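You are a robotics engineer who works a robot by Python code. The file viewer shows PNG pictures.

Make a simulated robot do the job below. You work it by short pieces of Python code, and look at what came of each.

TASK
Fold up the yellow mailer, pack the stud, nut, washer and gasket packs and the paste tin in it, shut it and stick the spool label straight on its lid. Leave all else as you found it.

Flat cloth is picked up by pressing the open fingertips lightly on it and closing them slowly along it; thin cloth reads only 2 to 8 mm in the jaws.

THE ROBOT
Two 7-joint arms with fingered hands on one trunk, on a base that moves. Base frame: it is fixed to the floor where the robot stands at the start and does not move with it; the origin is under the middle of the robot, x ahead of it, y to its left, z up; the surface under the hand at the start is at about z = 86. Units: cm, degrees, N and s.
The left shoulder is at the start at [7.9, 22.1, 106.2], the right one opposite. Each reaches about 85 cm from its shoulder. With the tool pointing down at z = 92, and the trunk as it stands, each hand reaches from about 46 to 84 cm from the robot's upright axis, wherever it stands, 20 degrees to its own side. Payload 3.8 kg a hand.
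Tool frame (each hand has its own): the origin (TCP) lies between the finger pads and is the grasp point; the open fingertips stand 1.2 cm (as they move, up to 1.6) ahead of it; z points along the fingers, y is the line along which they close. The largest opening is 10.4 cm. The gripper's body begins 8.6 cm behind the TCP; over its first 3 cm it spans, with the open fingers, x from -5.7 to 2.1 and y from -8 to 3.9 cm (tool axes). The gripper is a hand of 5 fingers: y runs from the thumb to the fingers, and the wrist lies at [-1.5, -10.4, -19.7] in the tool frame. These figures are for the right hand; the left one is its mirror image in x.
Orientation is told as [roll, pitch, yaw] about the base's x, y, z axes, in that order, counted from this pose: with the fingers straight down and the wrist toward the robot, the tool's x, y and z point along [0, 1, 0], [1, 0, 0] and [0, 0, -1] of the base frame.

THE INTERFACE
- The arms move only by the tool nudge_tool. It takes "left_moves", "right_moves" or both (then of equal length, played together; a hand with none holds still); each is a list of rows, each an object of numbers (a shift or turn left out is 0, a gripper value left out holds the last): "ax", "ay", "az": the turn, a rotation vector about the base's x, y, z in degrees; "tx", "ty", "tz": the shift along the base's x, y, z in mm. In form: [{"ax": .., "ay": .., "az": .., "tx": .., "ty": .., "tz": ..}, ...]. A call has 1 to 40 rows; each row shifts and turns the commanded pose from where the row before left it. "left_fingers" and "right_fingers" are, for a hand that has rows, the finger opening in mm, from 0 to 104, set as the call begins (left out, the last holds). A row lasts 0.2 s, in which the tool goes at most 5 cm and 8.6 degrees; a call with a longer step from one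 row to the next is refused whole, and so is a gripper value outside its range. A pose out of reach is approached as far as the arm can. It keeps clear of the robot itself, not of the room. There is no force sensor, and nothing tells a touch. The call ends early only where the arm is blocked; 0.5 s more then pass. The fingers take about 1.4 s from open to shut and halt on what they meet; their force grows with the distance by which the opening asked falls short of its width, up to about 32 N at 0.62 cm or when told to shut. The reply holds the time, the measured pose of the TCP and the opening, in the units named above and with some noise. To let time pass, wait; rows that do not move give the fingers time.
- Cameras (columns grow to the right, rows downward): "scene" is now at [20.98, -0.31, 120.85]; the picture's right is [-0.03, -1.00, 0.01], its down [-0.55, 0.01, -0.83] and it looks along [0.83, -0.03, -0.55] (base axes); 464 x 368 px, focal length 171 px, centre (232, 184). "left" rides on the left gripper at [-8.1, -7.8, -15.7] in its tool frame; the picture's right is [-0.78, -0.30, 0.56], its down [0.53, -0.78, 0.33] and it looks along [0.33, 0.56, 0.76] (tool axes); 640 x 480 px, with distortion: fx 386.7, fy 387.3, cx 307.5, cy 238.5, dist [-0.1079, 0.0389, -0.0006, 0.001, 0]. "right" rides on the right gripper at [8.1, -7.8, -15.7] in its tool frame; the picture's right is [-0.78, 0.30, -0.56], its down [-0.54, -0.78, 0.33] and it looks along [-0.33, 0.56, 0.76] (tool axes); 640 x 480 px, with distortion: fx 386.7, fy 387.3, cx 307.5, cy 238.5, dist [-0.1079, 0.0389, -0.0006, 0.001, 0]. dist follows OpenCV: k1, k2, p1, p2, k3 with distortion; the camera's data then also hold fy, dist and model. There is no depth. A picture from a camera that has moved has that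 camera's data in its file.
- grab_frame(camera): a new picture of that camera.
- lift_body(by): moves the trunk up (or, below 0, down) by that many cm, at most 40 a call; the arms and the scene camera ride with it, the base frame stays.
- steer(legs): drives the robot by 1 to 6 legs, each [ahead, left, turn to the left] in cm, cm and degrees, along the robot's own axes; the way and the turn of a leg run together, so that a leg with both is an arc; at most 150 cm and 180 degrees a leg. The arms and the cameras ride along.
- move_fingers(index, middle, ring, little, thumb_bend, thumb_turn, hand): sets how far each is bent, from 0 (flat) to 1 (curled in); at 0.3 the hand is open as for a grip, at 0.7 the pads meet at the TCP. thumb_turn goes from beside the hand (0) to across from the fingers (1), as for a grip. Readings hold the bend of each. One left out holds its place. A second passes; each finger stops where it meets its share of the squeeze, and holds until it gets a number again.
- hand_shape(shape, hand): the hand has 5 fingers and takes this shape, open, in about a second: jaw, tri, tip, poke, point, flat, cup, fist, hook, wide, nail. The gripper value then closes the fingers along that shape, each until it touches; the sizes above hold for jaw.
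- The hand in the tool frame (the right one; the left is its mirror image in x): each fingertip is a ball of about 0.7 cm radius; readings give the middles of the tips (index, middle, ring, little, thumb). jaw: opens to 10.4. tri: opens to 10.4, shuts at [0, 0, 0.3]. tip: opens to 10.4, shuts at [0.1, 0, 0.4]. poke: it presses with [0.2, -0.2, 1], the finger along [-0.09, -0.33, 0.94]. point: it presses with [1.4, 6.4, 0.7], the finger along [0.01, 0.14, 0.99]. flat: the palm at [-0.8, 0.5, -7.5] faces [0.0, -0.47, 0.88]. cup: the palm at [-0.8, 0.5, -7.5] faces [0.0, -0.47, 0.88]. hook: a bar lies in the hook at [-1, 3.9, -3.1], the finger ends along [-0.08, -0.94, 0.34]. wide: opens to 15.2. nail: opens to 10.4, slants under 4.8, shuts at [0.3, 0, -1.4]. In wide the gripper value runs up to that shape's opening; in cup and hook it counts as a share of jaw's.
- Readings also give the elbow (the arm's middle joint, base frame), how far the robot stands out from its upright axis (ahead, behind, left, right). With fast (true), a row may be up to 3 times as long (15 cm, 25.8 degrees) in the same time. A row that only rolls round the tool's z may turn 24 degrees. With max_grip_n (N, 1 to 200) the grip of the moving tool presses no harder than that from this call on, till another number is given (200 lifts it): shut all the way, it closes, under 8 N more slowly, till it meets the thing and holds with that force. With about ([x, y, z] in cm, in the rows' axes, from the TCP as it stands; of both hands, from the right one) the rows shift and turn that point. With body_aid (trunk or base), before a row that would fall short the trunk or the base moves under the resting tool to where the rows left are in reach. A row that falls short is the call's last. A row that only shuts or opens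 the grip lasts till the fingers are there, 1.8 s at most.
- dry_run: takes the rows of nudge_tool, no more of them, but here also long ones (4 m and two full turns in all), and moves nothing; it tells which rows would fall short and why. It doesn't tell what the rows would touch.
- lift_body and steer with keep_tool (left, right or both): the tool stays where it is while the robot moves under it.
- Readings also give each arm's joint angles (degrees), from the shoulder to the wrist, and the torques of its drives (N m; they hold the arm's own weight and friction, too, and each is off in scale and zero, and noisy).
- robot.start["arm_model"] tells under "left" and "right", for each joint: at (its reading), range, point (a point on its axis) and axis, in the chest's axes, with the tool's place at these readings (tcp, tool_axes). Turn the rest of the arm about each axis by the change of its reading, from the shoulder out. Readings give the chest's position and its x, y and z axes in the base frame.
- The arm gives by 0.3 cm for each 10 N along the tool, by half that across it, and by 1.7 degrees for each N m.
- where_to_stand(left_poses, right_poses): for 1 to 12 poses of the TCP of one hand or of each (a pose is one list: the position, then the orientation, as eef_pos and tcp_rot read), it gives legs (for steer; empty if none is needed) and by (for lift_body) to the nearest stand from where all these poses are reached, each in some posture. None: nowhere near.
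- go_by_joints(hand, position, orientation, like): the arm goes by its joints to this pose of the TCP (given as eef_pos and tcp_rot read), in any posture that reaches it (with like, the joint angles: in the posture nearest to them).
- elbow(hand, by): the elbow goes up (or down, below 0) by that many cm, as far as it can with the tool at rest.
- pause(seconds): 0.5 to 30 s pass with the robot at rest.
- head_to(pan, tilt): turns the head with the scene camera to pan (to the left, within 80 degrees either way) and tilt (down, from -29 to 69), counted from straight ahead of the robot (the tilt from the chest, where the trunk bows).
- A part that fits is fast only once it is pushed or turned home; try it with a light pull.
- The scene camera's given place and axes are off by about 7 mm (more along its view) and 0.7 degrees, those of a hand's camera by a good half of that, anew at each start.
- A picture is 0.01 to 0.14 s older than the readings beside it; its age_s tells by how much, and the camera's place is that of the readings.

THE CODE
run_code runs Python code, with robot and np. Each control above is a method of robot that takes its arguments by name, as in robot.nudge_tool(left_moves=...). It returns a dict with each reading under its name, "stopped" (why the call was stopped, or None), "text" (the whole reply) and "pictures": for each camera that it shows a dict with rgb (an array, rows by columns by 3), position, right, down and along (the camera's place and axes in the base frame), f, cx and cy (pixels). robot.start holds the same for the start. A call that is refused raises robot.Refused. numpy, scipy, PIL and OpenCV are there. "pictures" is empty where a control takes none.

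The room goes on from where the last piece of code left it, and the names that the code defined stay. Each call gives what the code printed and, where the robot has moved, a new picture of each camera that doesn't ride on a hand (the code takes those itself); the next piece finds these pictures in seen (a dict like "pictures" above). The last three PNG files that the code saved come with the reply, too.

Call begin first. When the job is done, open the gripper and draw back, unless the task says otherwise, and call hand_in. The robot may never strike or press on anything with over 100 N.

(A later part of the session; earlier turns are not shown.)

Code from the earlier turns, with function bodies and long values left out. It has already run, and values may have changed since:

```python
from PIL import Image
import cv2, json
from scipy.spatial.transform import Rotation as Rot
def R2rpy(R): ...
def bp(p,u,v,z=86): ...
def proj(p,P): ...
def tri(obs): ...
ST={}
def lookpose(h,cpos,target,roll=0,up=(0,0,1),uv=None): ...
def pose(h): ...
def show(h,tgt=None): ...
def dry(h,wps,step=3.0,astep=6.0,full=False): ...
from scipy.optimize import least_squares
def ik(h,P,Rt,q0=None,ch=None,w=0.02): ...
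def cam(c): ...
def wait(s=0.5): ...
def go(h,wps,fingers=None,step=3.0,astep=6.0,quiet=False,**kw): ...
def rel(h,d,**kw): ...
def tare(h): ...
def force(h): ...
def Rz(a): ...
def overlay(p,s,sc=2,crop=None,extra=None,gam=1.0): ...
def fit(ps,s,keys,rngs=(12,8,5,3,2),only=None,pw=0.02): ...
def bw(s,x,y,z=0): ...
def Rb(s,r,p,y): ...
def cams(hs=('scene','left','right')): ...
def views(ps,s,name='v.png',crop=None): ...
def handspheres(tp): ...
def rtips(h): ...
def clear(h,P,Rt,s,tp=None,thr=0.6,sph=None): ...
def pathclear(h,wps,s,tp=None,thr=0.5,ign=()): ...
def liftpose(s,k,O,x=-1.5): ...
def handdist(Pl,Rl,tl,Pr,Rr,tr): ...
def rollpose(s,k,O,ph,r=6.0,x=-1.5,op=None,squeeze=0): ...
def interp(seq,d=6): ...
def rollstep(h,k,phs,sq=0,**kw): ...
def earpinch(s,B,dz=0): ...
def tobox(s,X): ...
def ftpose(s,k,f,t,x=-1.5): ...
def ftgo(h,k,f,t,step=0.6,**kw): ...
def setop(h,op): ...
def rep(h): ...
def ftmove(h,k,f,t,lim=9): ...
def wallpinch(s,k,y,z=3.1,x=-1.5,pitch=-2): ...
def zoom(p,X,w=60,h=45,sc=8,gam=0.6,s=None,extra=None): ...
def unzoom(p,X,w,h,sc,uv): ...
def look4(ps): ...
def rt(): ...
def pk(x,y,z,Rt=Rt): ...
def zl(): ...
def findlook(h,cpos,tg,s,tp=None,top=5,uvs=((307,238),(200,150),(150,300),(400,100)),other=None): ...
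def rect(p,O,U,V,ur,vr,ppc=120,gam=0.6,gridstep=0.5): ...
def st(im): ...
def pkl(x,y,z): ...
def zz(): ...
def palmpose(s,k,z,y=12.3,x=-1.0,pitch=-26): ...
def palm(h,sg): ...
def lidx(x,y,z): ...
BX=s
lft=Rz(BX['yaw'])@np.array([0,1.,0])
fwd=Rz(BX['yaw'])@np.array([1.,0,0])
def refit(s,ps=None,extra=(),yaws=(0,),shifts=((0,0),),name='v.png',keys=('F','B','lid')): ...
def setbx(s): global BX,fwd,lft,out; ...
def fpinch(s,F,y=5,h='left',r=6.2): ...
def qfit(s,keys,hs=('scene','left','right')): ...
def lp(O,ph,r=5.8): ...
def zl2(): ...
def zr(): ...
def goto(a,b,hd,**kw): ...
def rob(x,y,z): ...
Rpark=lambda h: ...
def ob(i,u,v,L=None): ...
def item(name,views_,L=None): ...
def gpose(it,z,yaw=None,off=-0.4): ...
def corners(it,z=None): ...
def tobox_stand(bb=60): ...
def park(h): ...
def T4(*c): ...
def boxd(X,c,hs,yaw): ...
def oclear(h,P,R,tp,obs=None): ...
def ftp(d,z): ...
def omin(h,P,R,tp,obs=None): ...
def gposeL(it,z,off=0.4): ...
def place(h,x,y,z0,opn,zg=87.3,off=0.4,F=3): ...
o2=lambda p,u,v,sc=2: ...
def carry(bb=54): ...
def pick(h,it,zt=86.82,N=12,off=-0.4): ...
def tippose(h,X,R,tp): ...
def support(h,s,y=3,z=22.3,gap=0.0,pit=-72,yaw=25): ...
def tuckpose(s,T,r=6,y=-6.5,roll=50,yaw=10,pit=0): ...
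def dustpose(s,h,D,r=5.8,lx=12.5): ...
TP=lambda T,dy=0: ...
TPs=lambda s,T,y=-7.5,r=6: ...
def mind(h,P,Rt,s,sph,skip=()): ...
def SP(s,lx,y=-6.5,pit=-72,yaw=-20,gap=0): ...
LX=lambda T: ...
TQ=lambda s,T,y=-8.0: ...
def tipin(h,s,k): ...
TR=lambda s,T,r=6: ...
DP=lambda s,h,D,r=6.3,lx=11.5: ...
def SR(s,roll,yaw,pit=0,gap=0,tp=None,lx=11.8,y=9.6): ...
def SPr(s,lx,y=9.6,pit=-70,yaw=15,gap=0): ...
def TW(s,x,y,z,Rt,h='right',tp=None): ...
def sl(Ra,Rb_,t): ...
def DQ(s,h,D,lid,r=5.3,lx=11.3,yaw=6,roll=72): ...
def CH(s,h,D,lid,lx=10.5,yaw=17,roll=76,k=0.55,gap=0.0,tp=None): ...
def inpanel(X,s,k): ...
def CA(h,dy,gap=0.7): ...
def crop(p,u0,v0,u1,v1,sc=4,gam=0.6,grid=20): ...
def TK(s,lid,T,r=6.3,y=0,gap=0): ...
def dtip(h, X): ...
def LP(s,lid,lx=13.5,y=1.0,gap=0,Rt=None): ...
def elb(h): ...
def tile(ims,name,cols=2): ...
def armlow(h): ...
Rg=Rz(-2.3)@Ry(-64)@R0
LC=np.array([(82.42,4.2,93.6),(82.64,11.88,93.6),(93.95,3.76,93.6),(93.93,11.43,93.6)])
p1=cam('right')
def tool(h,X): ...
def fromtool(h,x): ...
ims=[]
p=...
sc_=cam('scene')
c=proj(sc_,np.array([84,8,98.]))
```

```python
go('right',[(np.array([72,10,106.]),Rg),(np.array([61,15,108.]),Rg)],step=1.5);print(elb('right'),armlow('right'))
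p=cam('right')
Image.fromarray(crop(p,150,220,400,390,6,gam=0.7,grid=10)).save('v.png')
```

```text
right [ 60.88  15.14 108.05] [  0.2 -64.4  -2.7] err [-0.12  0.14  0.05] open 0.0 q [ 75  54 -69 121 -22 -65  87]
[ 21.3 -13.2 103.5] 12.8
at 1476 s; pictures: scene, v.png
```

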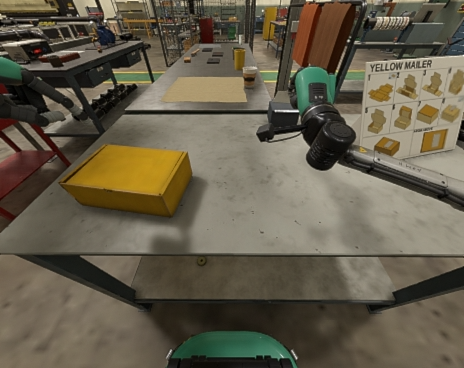

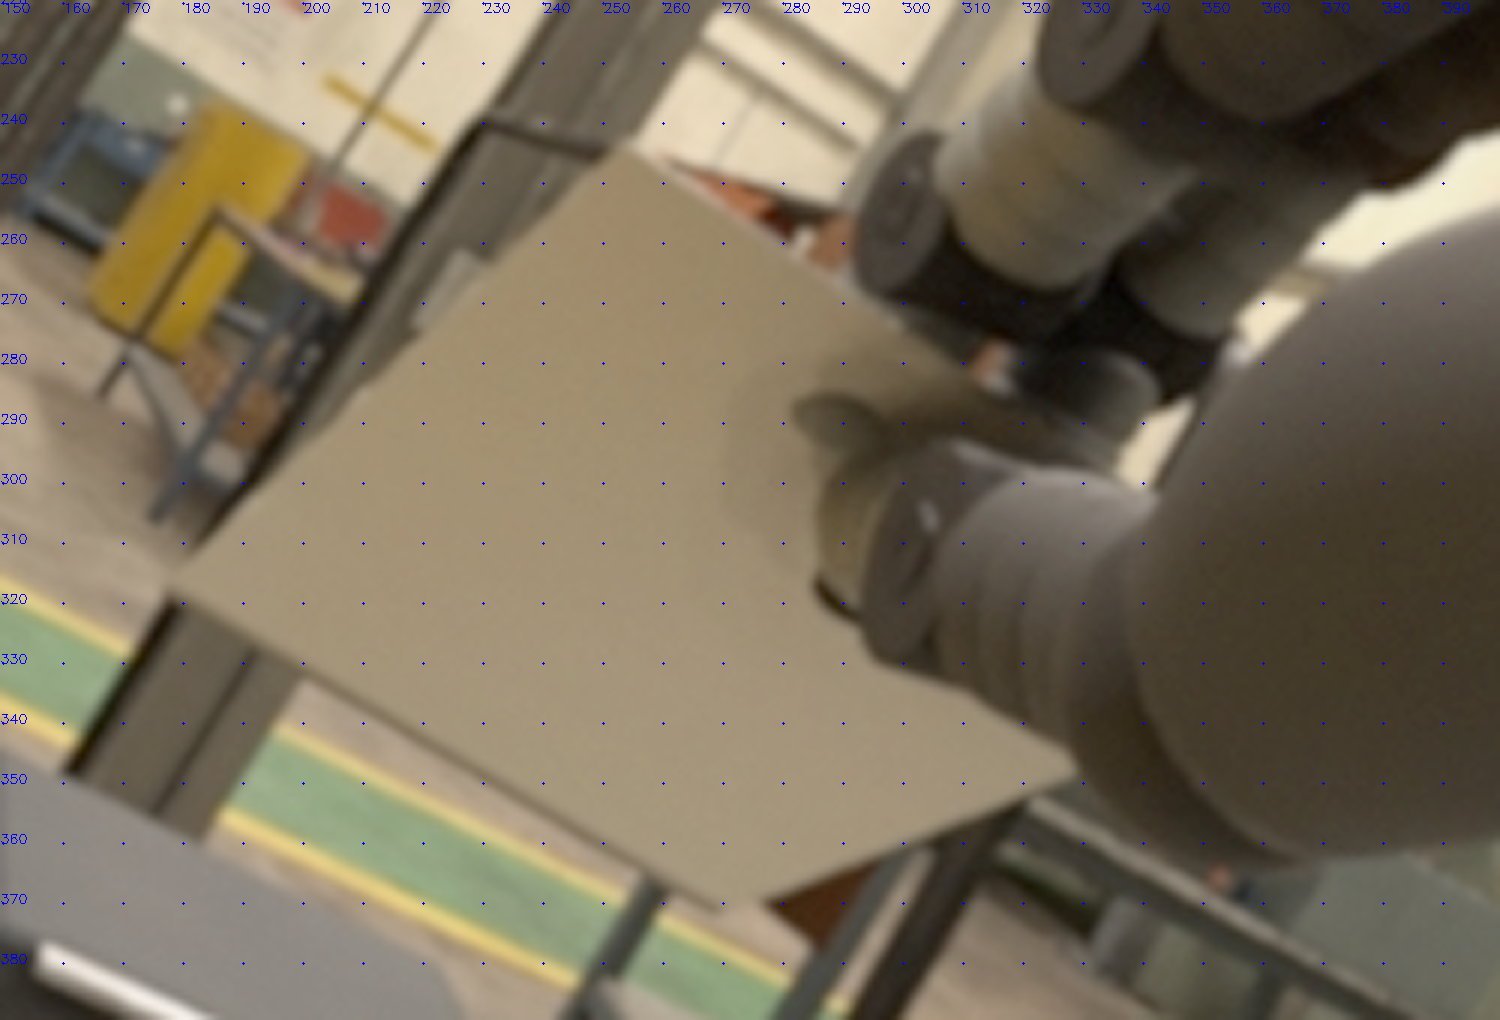

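```python
LW,LL=7.68,11.45
def lcorn(x):  # label pose in tool frame: near-edge centre + rotvec ; axes like the tool's (x width, z length)
    Rr_=Rot.from_rotvec(x[3:],degrees=True).as_matrix()
    return x[:3]+np.array([[LW/2,0,0],[LW/2,0,LL],[-LW/2,0,LL],[-LW/2,0,0]])@Rr_.T   # NL, FL, FR, NR
def solve_label(p,pts,edges,P,Rt,x0=None):
    x0=np.array([0,0.2,-1.3,10,0,0.]) if x0 is None else x0
    def f(x):
        C=P+lcorn(x)@Rt.T;r=[]
        for i,uv in pts.items(): r+=list(proj(p,C[i])-uv)
        for (i,j),uv in edges:
            S=proj(p,C[i]+np.linspace(-0.1,1.1,61)[:,None]*(C[j]-C[i]));k=np.argmin(np.linalg.norm(S-uv,axis=1));k=min(k,59)
            t=S[k+1]-S[k];t/=np.linalg.norm(t);r.append((uv-S[k])@[-t[1],t[0]])
        n=Rot.from_rotvec(x[3:],degrees=True).as_matrix()[:,1]
        r.append(8*((np.array([0,0,0.33])-x[:3])@n))
        return r
    so=least_squares(f,x0);return so.x,so.fun
P,Rt=pose('right')
xa,r=solve_label(p,{0:(253.5,243.5),1:(176,317),2:(269,372)},[((2,3),np.array([329,348.])),((0,3),np.array([300,275.]))],P,Rt);print(xa.round(2),r.round(1))
xb,r=solve_label(p,{0:(260,241),1:(172,309),2:(262,366)},[((2,3),np.array([326,346.]))],P,Rt);print(xb.round(2),r.round(1))
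wait(4);p2=cam('right')
Image.fromarray(crop(p2,150,220,400,390,6,gam=0.7,grid=10)).save('v.png');print(rtips('right').round(2))
```

```text
[ 0.03  0.3  -1.53  6.34 -2.86  3.38] [-0.1 -0.2 -0.4  0.1  0.2 -0.4 -0.7 -0.1 -0.8]
[-0.1   0.34 -1.64  5.53  0.65  3.61] [-0.1  0.  -0.9 -0.3  0.7 -0.2 -0.8 -1.3]
[[ 0.86  0.63  0.38]
 [-0.9   0.6   0.41]
 [-2.58 -0.39 -6.63]
 [-3.7  -0.63 -6.93]
 [-0.03 -0.47  0.26]]
at 1480 s; pictures: scene, v.png
```

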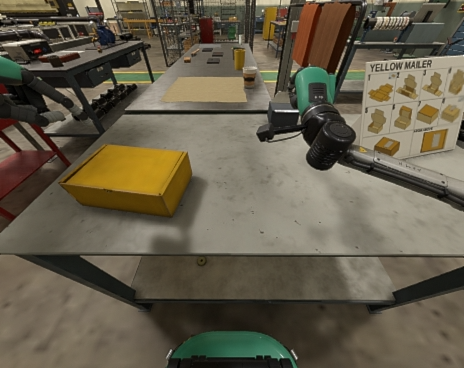

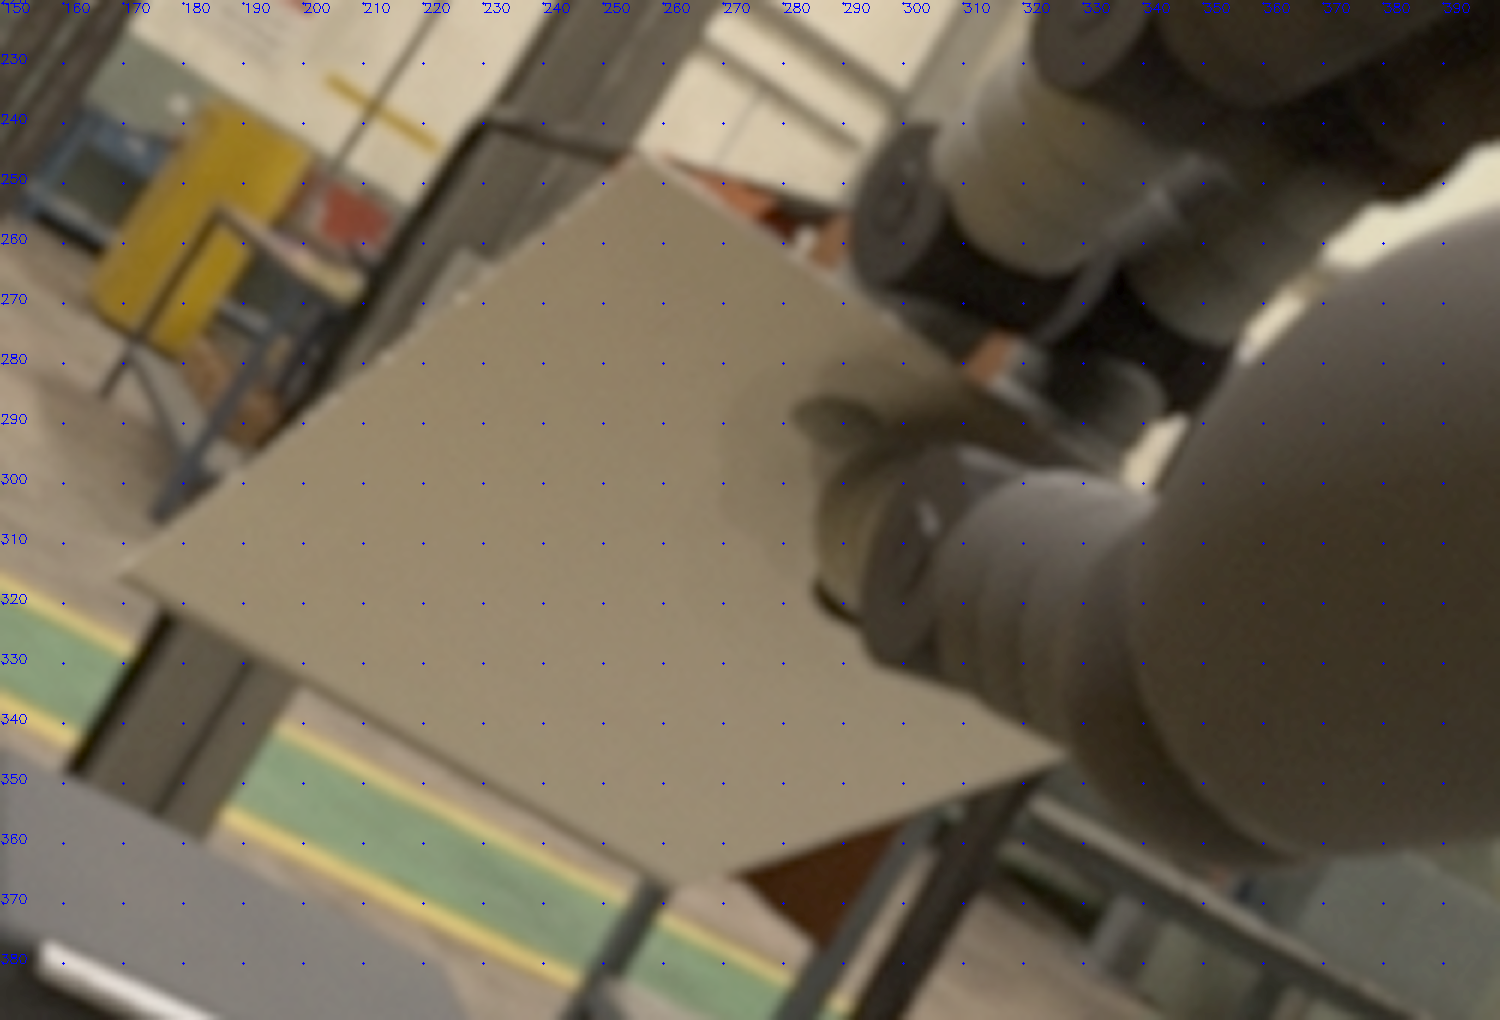

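```python
goto(-10.5,31,0)
goto(-10.7,71.2,-8.8)
show('right');show('left');print(elb('right'),elb('left'),ST['trunk travel left (down, up)'])
ps=cams();s2=fit(ps[:2],BX,['a','b','yaw'],rngs=(12,8,5,3,2));views(ps,s2)
```

```text
base (array([-10.1,  31.1]), 0.10000000000000142)
base (array([-10.5,  71.9]), -9.700000000000003)
right [ 49.63  45.88 108.01] [  0.1 -64.4 -12.2]  open 0.0 q [ 75  54 -69 121 -22 -65  87]
left [ 36.05  94.4  108.81] [ -0.2   0.1 -44.5]  open 0.01 q [ 50  73   0 119  97 -95   3]
[  6.1  24.5 103.6] [ 11.2 119.  106.5] [-19.2, 26.5]
fit {'a': 48.77, 'b': 57.16, 'yaw': -9.15} n 749 med 0.36
at 1488 s; pictures: scene, v.png
```

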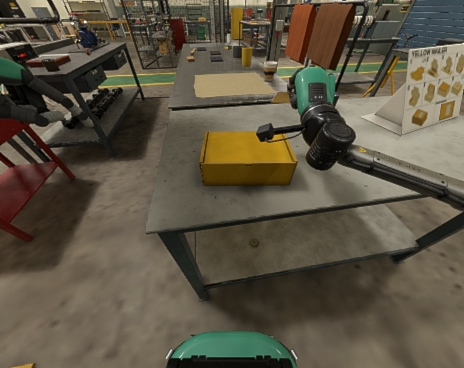

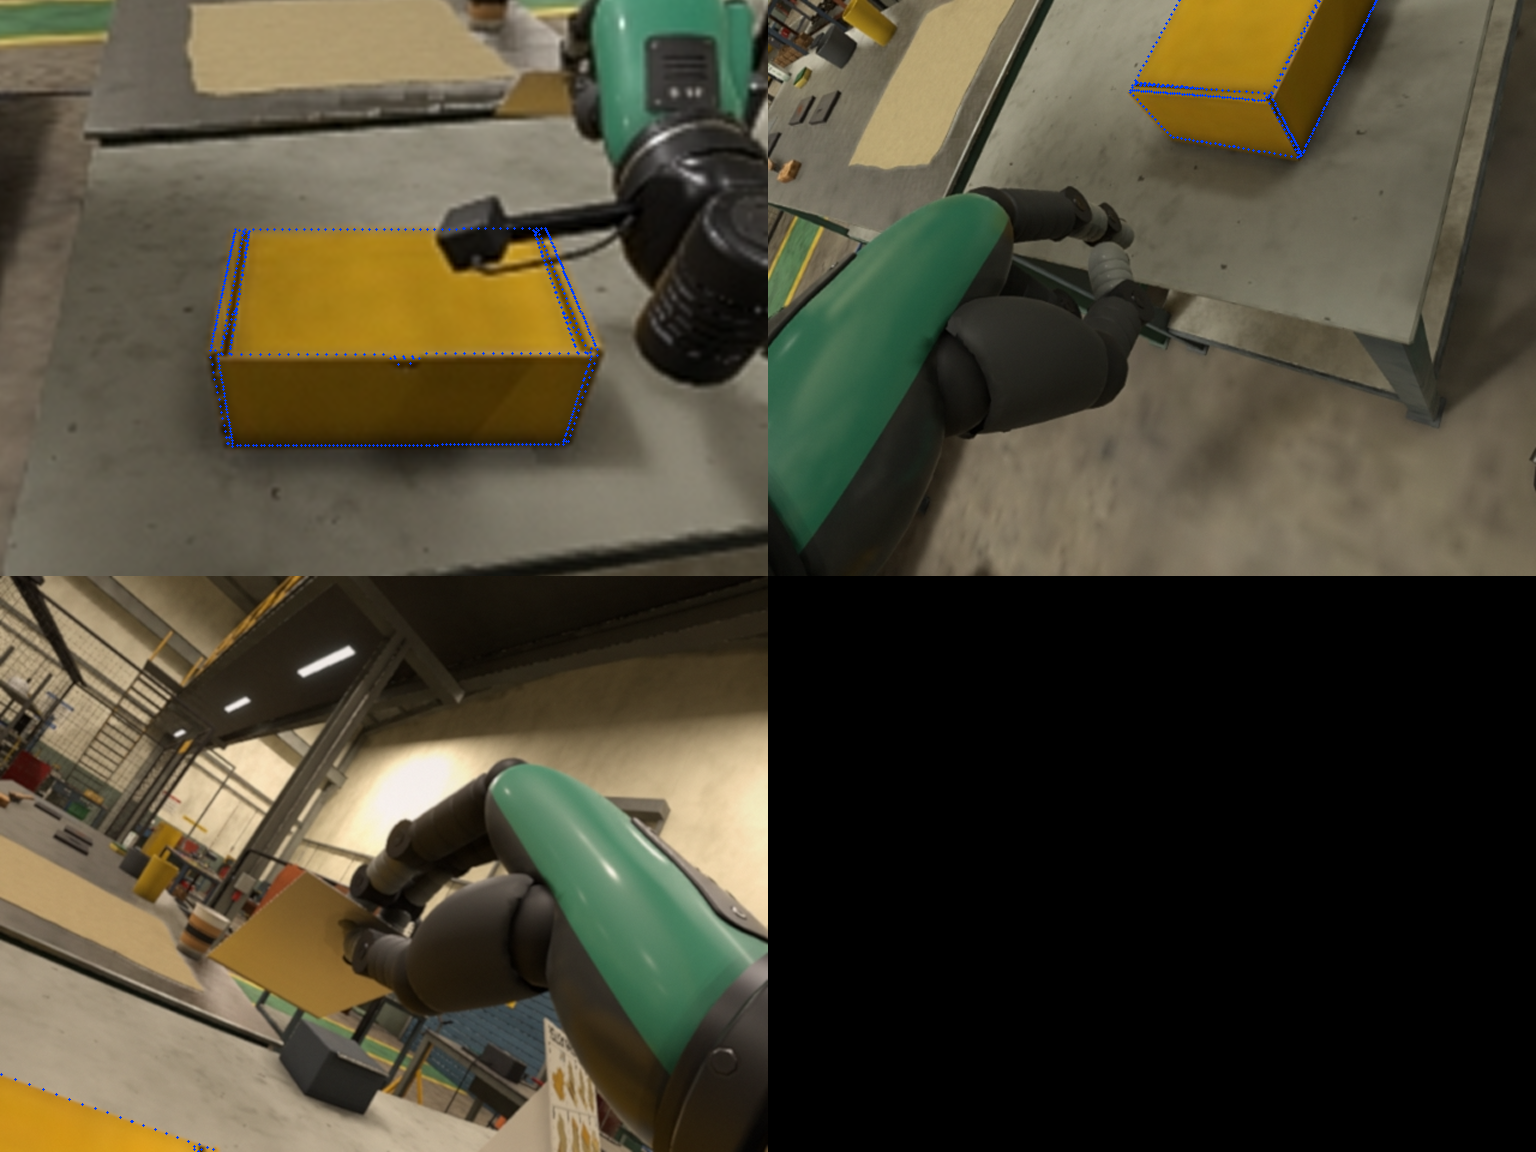

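```python
setbx({**s2,'lid':92.1})
TG=rtips('right').copy();sphG=handspheres(TG)
def lidz(x): return 8.6+0.125-(8.35-x)*np.tan(np.radians(2.1))
XF,YL=5.72,-2.05;ARM=LL-1.9   # far edge, pinch-to-far-edge length
def lay(s,tilt,pit,dz=0,dx=0,dy=0,dyaw=0):
    t=np.radians(tilt);Rt=Rb(s,0,pit,dyaw)
    X=bw(s,XF+dx,YL+dy,lidz(XF)+dz)+Rz(s['yaw']+dyaw)@np.array([-ARM*np.cos(t),0,ARM*np.sin(t)])
    return X-Rt@np.array([0,0.05,0.33]),Rt
TO=TG.copy();TO[:2,1]+=0.55;TO[4,1]-=0.6
for pit in(-60,-55,-50):
    for tilt in(16,13,10):
        P,Rt=lay(BX,tilt,pit)
        o=[min(mind('right',P-fwd*d,Rt,BX,handspheres(t_)).items(),key=lambda x:x[1]) for d,t_ in((0,TG),(0,TO),(1.5,TO),(3,TO))]
        print(pit,tilt,tobox(BX,P).round(1),[(k,round(float(v),1)) for k,v in o],ik('right',P,Rt)[0].round())
PT=rtips('left').copy();sphT=handspheres(PT)
for roll,pit,yaw in((0,-10,-80),(0,-20,-70),(0,-10,-60),(0,-30,-80)):
    Rl=Rb(BX,roll,pit,yaw);Pl,_=tippose('left',bw(BX,3.7,YL,lidz(3.7)+0.72+0.5),Rl,PT);q,e=ik('left',Pl,Rl)
    print(roll,pit,yaw,q.round(),round(e,2),clear('left',Pl,Rl,BX,PT,thr=1.2),handdist(Pl,Rl,PT,*lay(BX,13,-53),TG))
```

```text
-60 16 [-3.8 -2.1 11.4] [('F', 1.2), ('F', 0.7), ('F', 0.4), ('F', 0.5)] [ 42.  36. -55. 125. -42. -66.  74.]
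-60 13 [-3.9 -2.  10.9] [('F', 0.7), ('F', 0.3), ('F', -0.0), ('F', 0.1)] [ 40.  35. -55. 124. -43. -66.  74.]
-60 10 [-4.  -2.  10.4] [('F', 0.3), ('F', -0.2), ('F', -0.5), ('F', -0.4)] [ 41.  36. -56. 124. -44. -66.  76.]
-55 16 [-3.8 -2.1 11.4] [('F', 1.5), ('F', 1.0), ('F', 0.6), ('F', 0.7)] [ 47.  37. -57. 126. -33. -70.  72.]
-55 13 [-3.9 -2.1 10.9] [('F', 1.1), ('F', 0.5), ('F', 0.1), ('F', 0.2)] [ 44.  36. -55. 126. -34. -69.  70.]
-55 10 [-4.  -2.1 10.4] [('F', 0.6), ('F', 0.0), ('F', -0.4), ('F', -0.3)] [ 43.  36. -55. 126. -35. -69.  71.]
-50 16 [-3.7 -2.1 11.4] [('lid', 1.8), ('F', 1.3), ('F', 0.8), ('F', 0.9)] [ 47.  35. -54. 126. -25. -73.  66.]
-50 13 [-3.9 -2.1 11. ] [('F', 1.3), ('F', 0.8), ('F', 0.3), ('F', 0.4)] [ 47.  36. -55. 126. -26. -73.  67.]
-50 10 [-4.  -2.  10.5] [('F', 0.9), ('F', 0.3), ('F', -0.2), ('F', -0.1)] [ 45.  35. -54. 126. -27. -72.  67.]
0 -10 -80 [ 87.  14. -56.  52.  96. -73. -51.] 0.0 lid:tip0 0.5 tip4-tip0 5.2
0 -20 -70 [ 74.  22. -48.  71.  89. -61. -39.] 0.0 lid:tip0 0.5,th 1.2 tip4-tip0 4.5
0 -10 -60 [ 82.  25. -59.  78.  80. -62. -16.] 0.0 lid:tip0 0.5 th-tip0 3.8
0 -30 -80 [ 71.  15. -39.  56.  99. -68. -63.] 0.0 lid:th 0.1,tip0 0.5,f1 0.6,f2 0.7 tip4-tip0 5.3
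at 1488 s; pictures: none, as the robot has not moved
```

```python
Ph,Rh=lay(BX,38,-58,dz=2.0)
w=[(np.array([47,53,107.]),Rh),(Ph,Rh)]
print(dry('right',w));go('right',w,step=1.5);print(elb('right'),armlow('right'))
Rl=Rb(BX,0,-10,-65)
Pv=bw(BX,-1,8,15.5)
print(clear('left',Pv,Rl,BX,PT,thr=2),handdist(Pv,Rl,PT,Ph,Rh,TG))
wl=[(bw(BX,-3,18,20),Rl),(Pv,Rl)]
print(pathclear('left',wl,BX,thr=2),dry('left',wl));go('left',wl)
ps=cams()
tile([overlay(ps[1],BX,1.6,gam=0.8),overlay(ps[2],BX,1.6,gam=0.8)],'v.png',1)
```

```text
every row is in reach
right [ 46.61  55.49 102.92] [ -0.2 -57.9  -9.1] err [0.25 0.01 0.16] open 0.0 q [ 72  42 -74 125 -22 -77  82]
[ 10.   28.2 100.5] 15.3
 tip0-tip0 2.1
True every row is in reach
left [ 49.03  65.36 101.88] [ -0.1  -9.8 -74.3] err [-0.02  0.14  0.26] open 0.01 q [ 77  23 -38  84  76 -82 -20]
at 1494 s; pictures: scene, v.png
```

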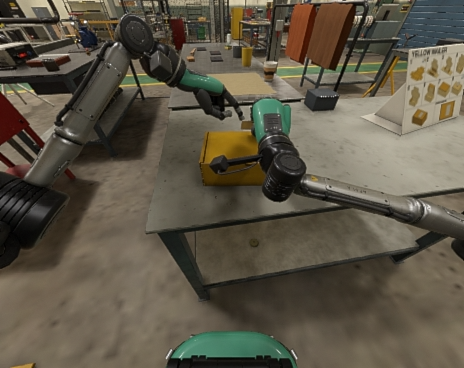

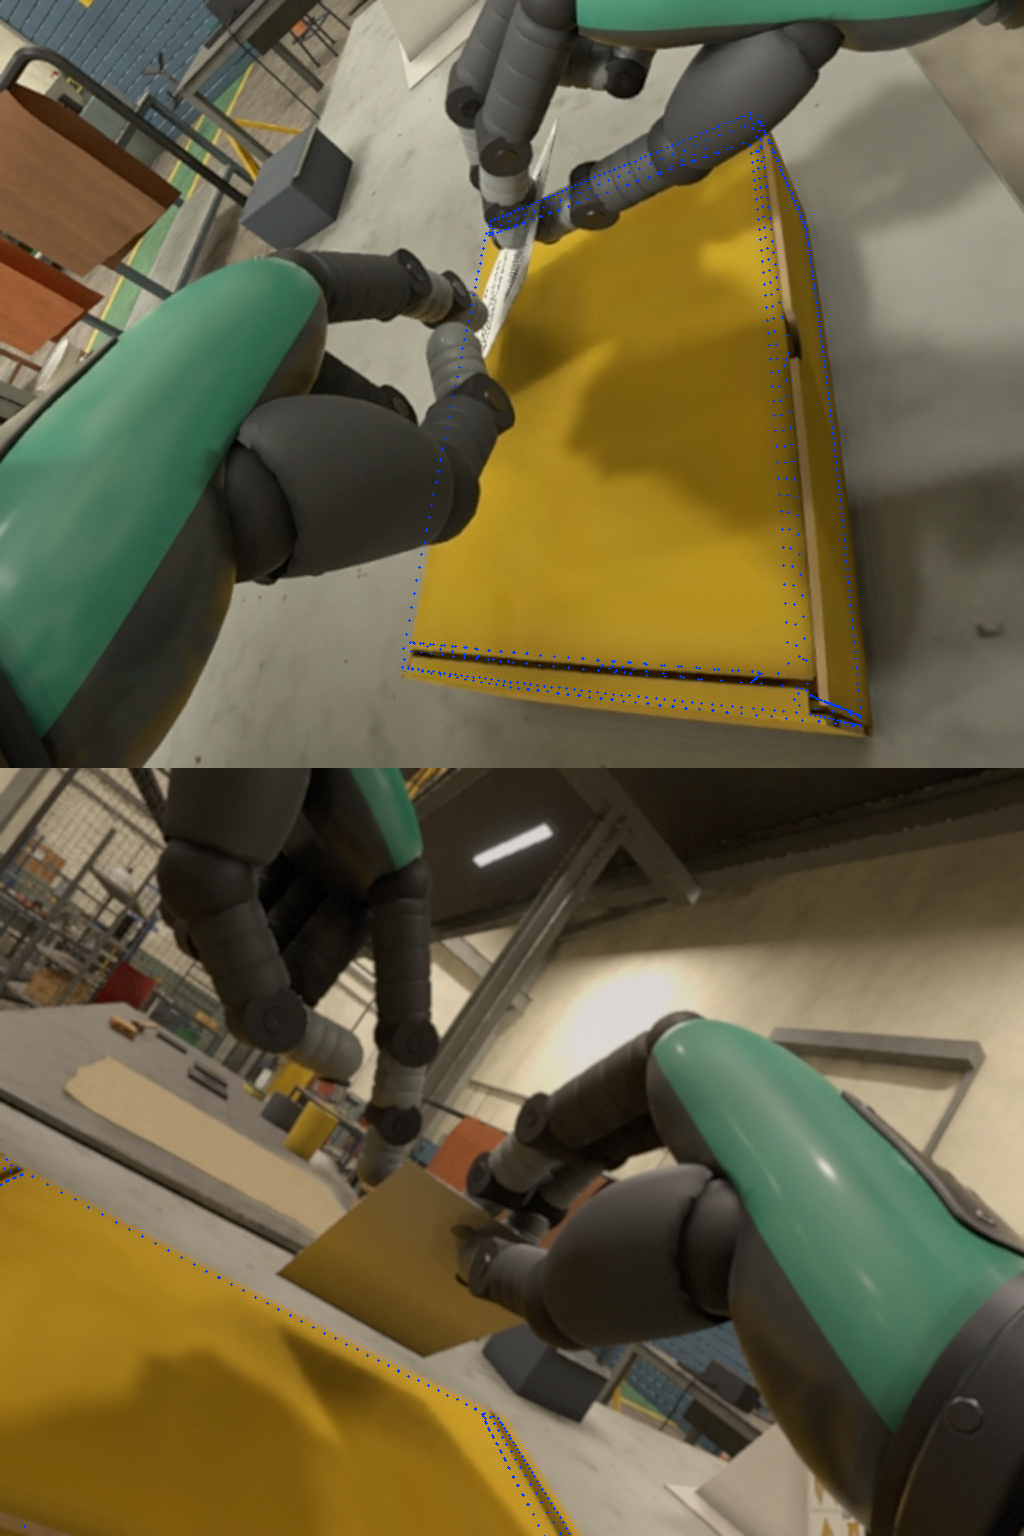

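```python
rel('left',lft*5+np.array([0,0,4]))
for cp in((4,17,34),(2,14,36),(-2,14,36)):
    print(cp);res=findlook('left',bw(BX,*cp),bw(BX,1,-2,10),BX,PT,top=0,uvs=((200,150),(150,240),(230,100)))
    k=0
    for r in res:
        d=float(handdist(r[3],r[4],PT,Ph,Rh,TG).split()[-1])
        tipb=tobox(BX,r[3]+r[4]@(PT[0]*[-1,1,1]))
        if d>5:
            print('  ',round(r[0]),r[1],r[2],tobox(BX,r[3]).round(1),R2rpy(r[4]).round(),r[5].round().astype(int),d,tipb.round(1));k+=1
            if k>2: break
```

```text
left [ 49.9   70.27 105.91] [ -0.2  -9.9 -74.3] err [0.05 0.11 0.29] open 0.01 q [ 80  27 -34  82  80 -87 -23]
(4, 17, 34)
   42 -60 (415, 150) [-0.6 13.3 15.6] [-47.  31. -41.] [ 99  20 -68  40 111 -95  19] 11.0 [ 3.9  9.4 13.1]
   43 -60 (465, 240) [ 3.9 12.3 15.3] [-43.  19. -32.] [ 95  22 -60  45 101 -83  20] 13.5 [ 9.3  8.8 14. ]
   46 -60 (385, 100) [-3.1 14.  16.3] [-51.  38. -47.] [ 101   19  -72   36  116 -103   19] 10.4 [ 0.8  9.8 13.2]
(2, 14, 36)
   44 -40 (465, 240) [ 5.2 10.8 17.2] [-32.  11. -40.] [101  16 -62  39  98 -83   5] 12.4 [10.   6.5 16.7]
   50 -40 (415, 150) [ 0.9 12.7 16.8] [-34.  24. -46.] [105  14 -71  32 105 -96   4] 10.2 [ 5.1  8.2 14.8]
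   55 -40 (385, 100) [-1.5 13.8 17. ] [-36.  32. -50.] [ 107   11  -75   27  109 -103    3] 9.9 [ 2.2  9.2 14.3]
(-2, 14, 36)
   29 -20 (465, 240) [ 4.4 10.7 18.1] [-26.   2. -42.] [ 97  24 -61  57  95 -76   6] 11.4 [ 9.   6.1 18.4]
   37 -20 (415, 150) [ 0.4 12.8 16.9] [-27.  16. -46.] [103  24 -71  54 104 -87   7] 9.7 [ 4.6  8.  15.7]
   43 -20 (385, 100) [-2.  14.  16.7] [-28.  24. -49.] [106  24 -77  51 109 -93   7] 9.7 [ 1.9  9.2 14.7]
at 1495 s; pictures: scene
```

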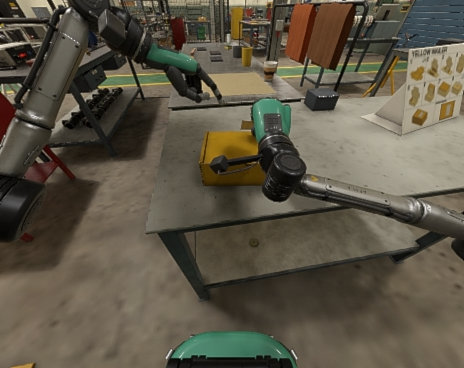

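```python
Pv,Rv=lookpose('left',bw(BX,2,16,34),bw(BX,1,-2,10),-40,uv=(465,240))
print(clear('left',Pv,Rv,BX,PT,thr=2),dry('left',(Pv,Rv)),tobox(BX,Pv+Rv@(PT[0]*[-1,1,1])).round(1))
go('left',(Pv,Rv))
ps=cams()
s2=fit(ps,BX,['a','b','yaw'],rngs=(8,5,3,2))
tile([overlay(ps[1],s2,2,gam=0.8,crop=(280,0,640,480)),crop(ps[2],150,220,400,390,4,gam=0.7,grid=10)],'v.png',2)
Image.fromarray(crop(ps[1],380,130,560,330,5,gam=0.9,grid=10)).save('c.png')
```

```text
every row is in reach [ 9.9  6.8 15.4]
left [ 55.47  67.49 101.65] [-36.5   8.4 -40.7] err [-0.11  0.13 -0.04] open 0.01 q [ 88  14 -36  44  78 -88   5]
fit {'a': 48.59, 'b': 57.26, 'yaw': -8.85} n 627 med 0.48
at 1497 s; pictures: scene, v.png, c.png
```

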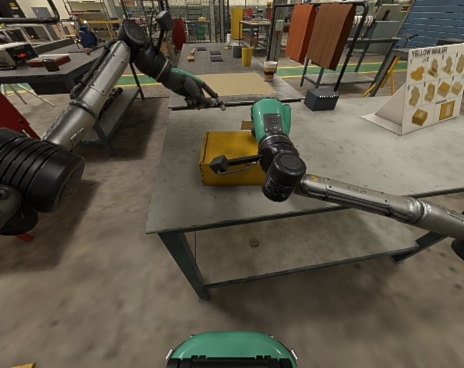

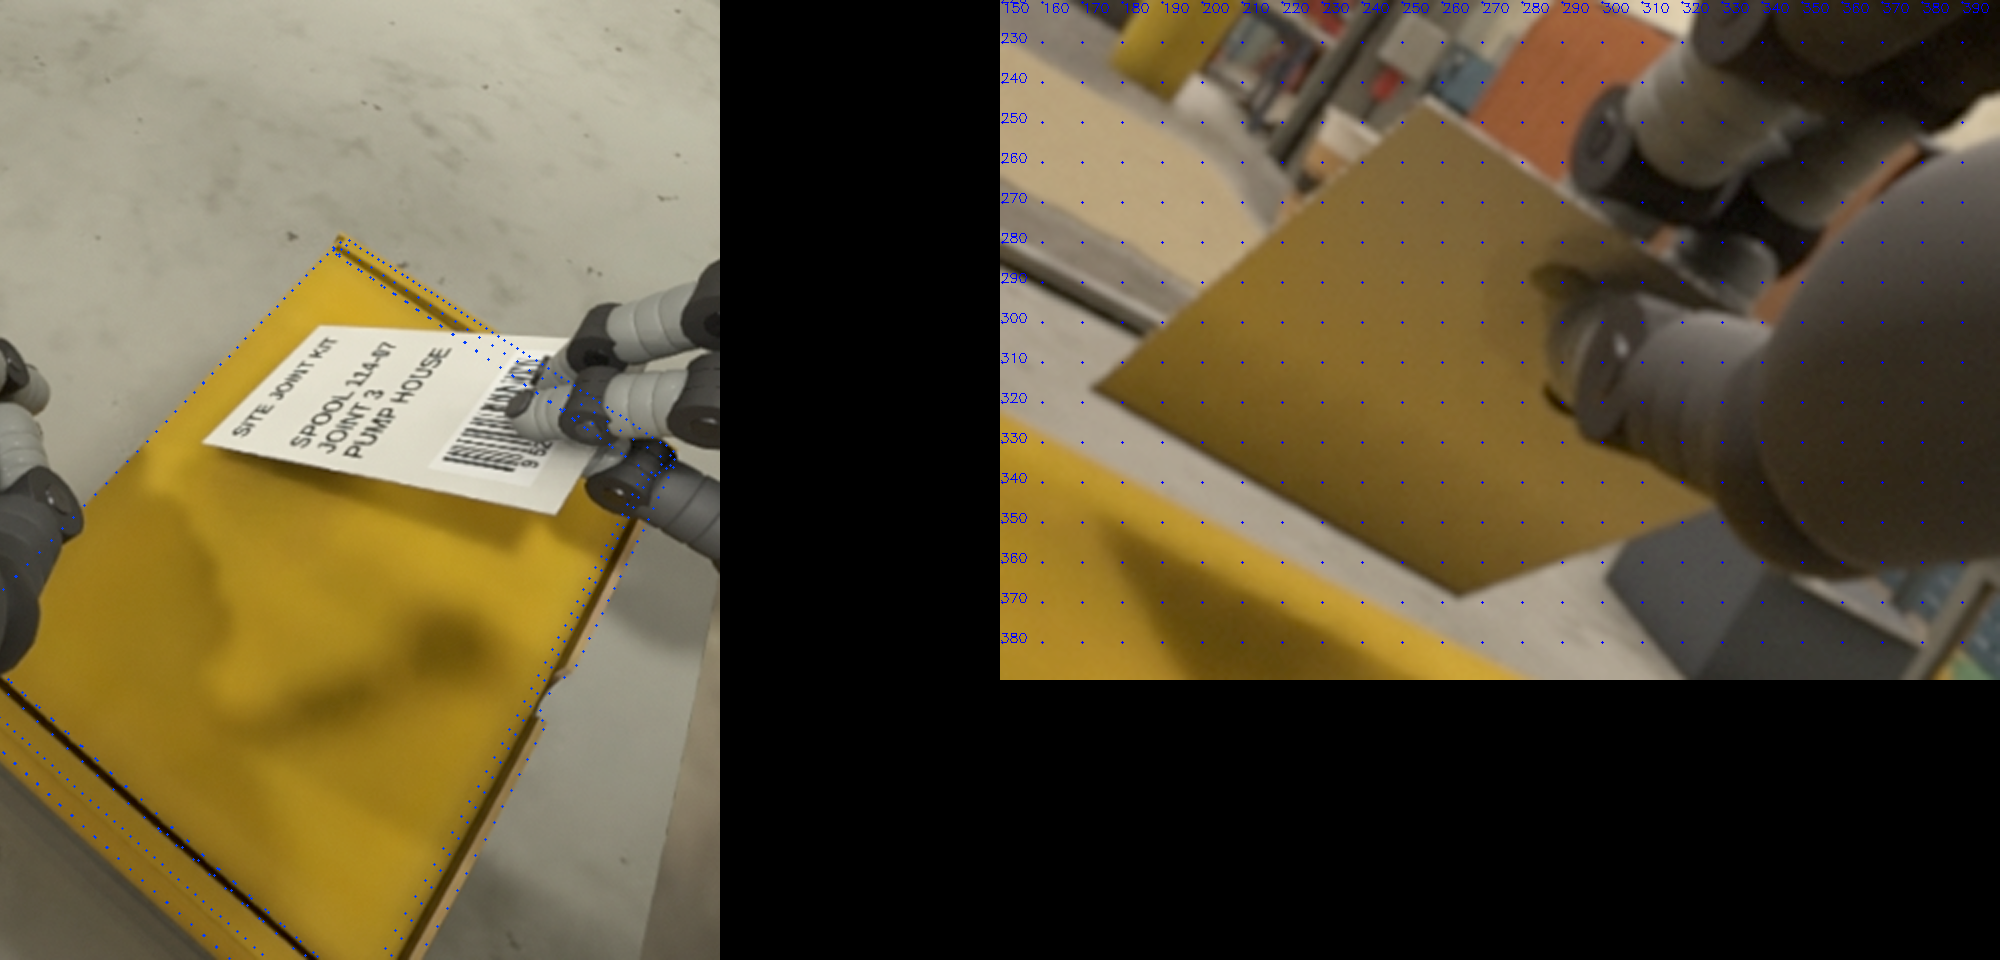

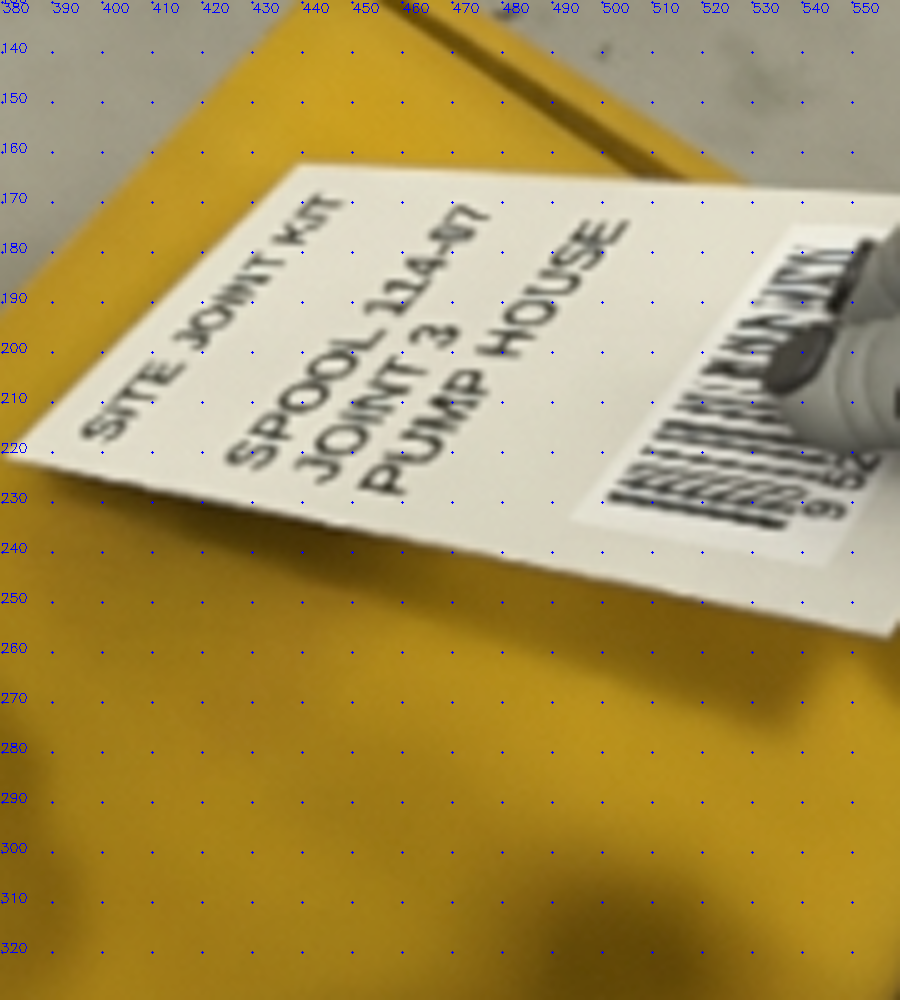

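```python
setbx(s2)
def labtri(ps,L,R):
    C={}
    for k in L:
        X,e=tri([(ps[1],*L[k]),(ps[2],*R[k])]);C[k]=tobox(BX,X);print(k,C[k].round(2),np.round(e,2))
    u=C['FL']-C['NL'];v=C['FL']-C['FR']
    print('len',np.linalg.norm(u).round(2),np.linalg.norm(v).round(2),'tilt',np.degrees(np.arctan2(-u[2],np.hypot(*u[:2]))).round(1),'yaw(long)',np.degrees(np.arctan2(u[1],u[0])).round(1),'yaw(far edge)',np.degrees(np.arctan2(-v[0],v[1])).round(1),'roll',np.degrees(np.arcsin(v[2]/np.linalg.norm(v))).round(1),'far mid',((C['FL']+C['FR'])/2).round(2))
    return C
C=labtri(ps,{'NL':(557.5,257),'FL':(380.5,221),'FR':(439.5,162.3)},{'NL':(255,246),'FL':(172,316.5),'FR':(264.5,368.5)})
print(tobox(BX,pose('right')[0]).round(2))
# lid outline as seen by the left camera, rectified at lid height
O=bw(BX,0,0,8.55);U=Rz(BX['yaw'])@np.array([0,-1.,0]);Vv=Rz(BX['yaw'])@np.array([1.,0,np.tan(np.radians(2.1))])
Image.fromarray(rect(ps[1],bw(BX,0,0,lidz(0)),U,Vv,(-14,14),(-10,10),ppc=45,gam=0.9,gridstep=1)).save('v.png')
```

```text
NL [-2.54  1.58 17.68] [0.12 0.12]
FL [ 6.46  1.38 10.44] [0.19 0.19]
FR [ 6.14 -6.27 10.33] [0.17 0.17]
len 11.55 7.65 tilt 38.8 yaw(long) -1.3 yaw(far edge) -2.4 roll 0.8 far mid [ 6.3  -2.45 10.39]
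[-1.65 -2.09 16.69]
at 1497 s; pictures: v.png
```

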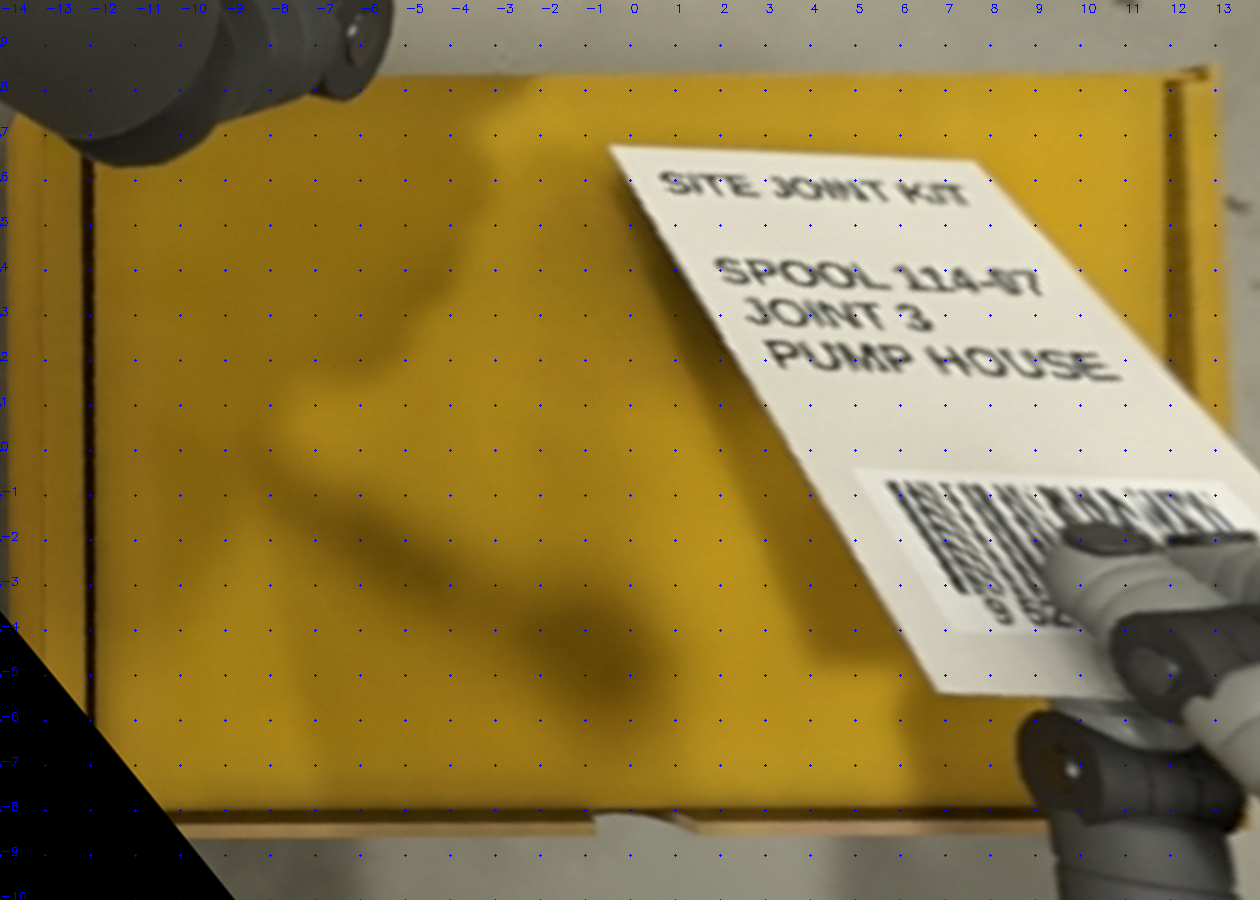

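```python
XF,ARM=5.8,9.8
LAY=dict(dyaw=1.7,dy=0.05,dx=0.0)
def lay2(tilt,dz=0,pit=-58):
    t=np.radians(tilt);Rt=Rb(BX,0,pit,LAY['dyaw'])
    X=bw(BX,XF+LAY['dx']-ARM*np.cos(t),YL+LAY['dy'],lidz(XF)+dz+ARM*np.sin(t))
    return X-Rt@np.array([0,0.05,0.33]),Rt
def labedges(p,zfar,show_=None):
    im=p['rgb'].astype(float);sc=3
    big=cv2.resize(p['rgb'],None,fx=sc,fy=sc,interpolation=cv2.INTER_CUBIC).astype(float)
    m=((big[...,2]>120)&(big[...,0]>165)).astype(np.uint8)
    poly=proj(p,np.array([bw(BX,x,y,z) for x,y,z in((7.8,4,8.6),(7.8,-8,8.6),(0,-8,10),(-3,0,12),(-3,4,12))]))
    mm=np.zeros_like(m);cv2.fillConvexPoly(mm,((poly+0.5)*sc).astype(np.int32),1);m&=mm
    cs,_=cv2.findContours(m,cv2.RETR_EXTERNAL,cv2.CHAIN_APPROX_NONE);c=max(cs,key=len)[:,0].astype(float);c=(c+0.5)/sc-0.5
    B=np.array([tobox(BX,bp(p,u,v,86.12+zfar)) for u,v in c])
    xm=B[:,0].max();F=B[(B[:,0]>xm-0.75)];F=F[(F[:,1]<F[:,1].max()-1.2)&(F[:,1]>F[:,1].min()+1.2)]
    k,b0=np.polyfit(F[:,1],F[:,0],1);E=B[np.abs(B[:,0]-(k*B[:,1]+b0))<0.08]
    print('far edge: x at y=-2: %.2f  yaw %.1f  y from %.2f to %.2f mid %.2f'%(k*-2+b0,np.degrees(np.arctan(-k)),E[:,1].min(),E[:,1].max(),(E[:,1].min()+E[:,1].max())/2))
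go('right',lay2(38.8,0.45),step=0.5);print(armlow('right'))
for i in range(3):
    p=cam('left');labedges(p,lidz(XF)+0.45);wait(0.5)
Image.fromarray(rect(p,bw(BX,0,0,lidz(0)+0.45),U,Vv,(-14,14),(-10,10),ppc=35,gam=0.9,gridstep=1)).save('v.png')
Image.fromarray(crop(cam('right'),120,220,400,420,4,gam=0.7,grid=20)).save('c.png')
```

```text
right [ 46.33  55.58 101.58] [ -0.1 -57.9  -6.8] err [ 0.17 -0.02  0.11] open 0.0 q [ 70  44 -74 125 -24 -74  84]
14.5
far edge: x at y=-2: 5.97  yaw 0.6  y from -5.57 to 1.95 mid -1.81
far edge: x at y=-2: 6.00  yaw 0.6  y from -5.61 to 1.96 mid -1.82
far edge: x at y=-2: 5.99  yaw 0.6  y from -5.56 to 1.97 mid -1.80
at 1500 s; pictures: scene, v.png, c.png
```

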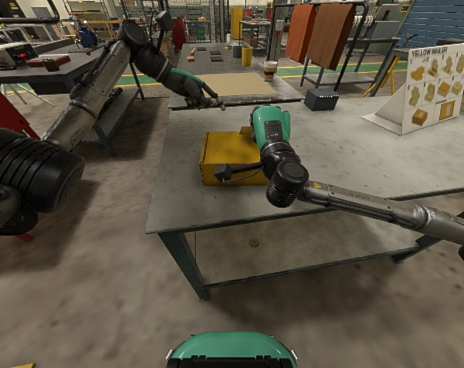

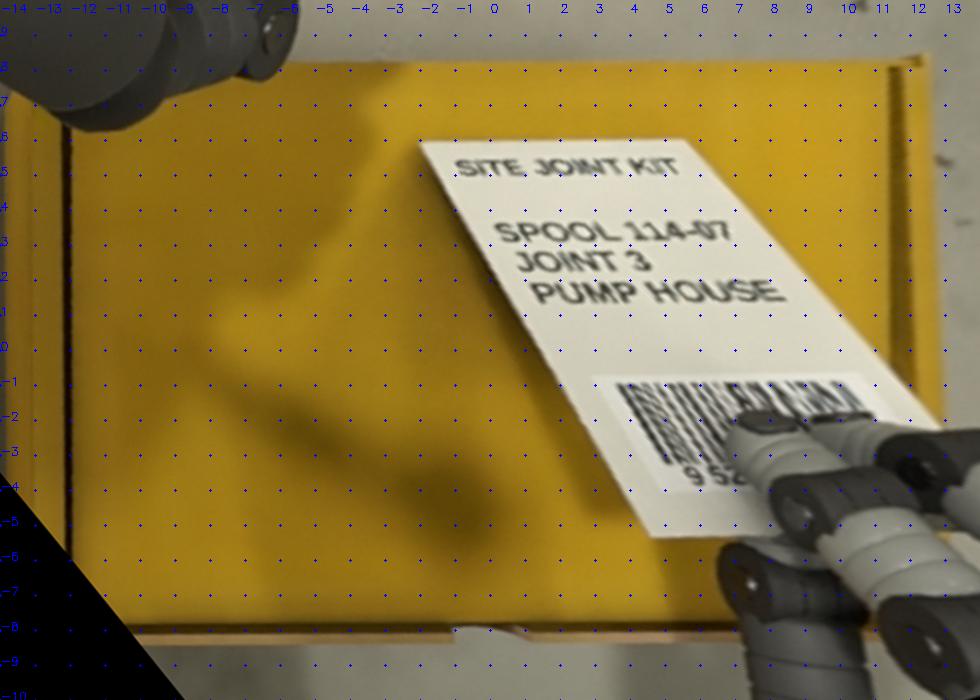

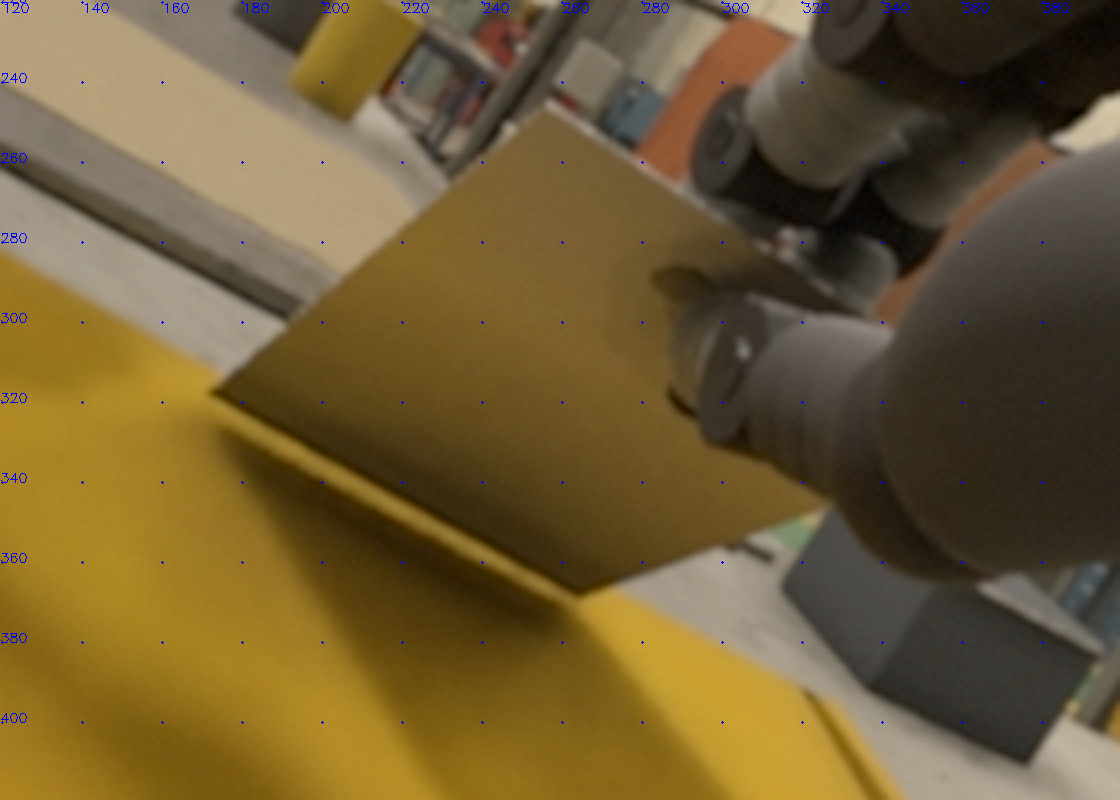

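```python
LAY.update(dyaw=1.4,dy=-0.1,dx=-0.15)
go('right',lay2(38.8,0.4),quiet=True)
go('right',[lay2(38.8,0.0),lay2(35),lay2(31),lay2(28)],step=0.3);print(armlow('right'),ST['right_opening'])
p=cam('left');labedges(p,lidz(XF)+0.03)
Image.fromarray(rect(p,bw(BX,0,0,lidz(0)+0.03),U,Vv,(-14,14),(-10,10),ppc=35,gam=0.9,gridstep=1)).save('v.png')
Image.fromarray(crop(cam('right'),120,200,400,400,4,gam=0.7,grid=20)).save('c.png')
```

```text
right [45.13 55.68 99.53] [ -0.1 -57.9  -7.2] err [0.14 0.04 0.05] open 0.0 q [ 68  45 -77 127 -28 -76  86]
12.9 0.0
far edge: x at y=-2: 6.05  yaw 0.6  y from -6.08 to 1.61 mid -2.24
at 1503 s; pictures: scene, v.png, c.png
```

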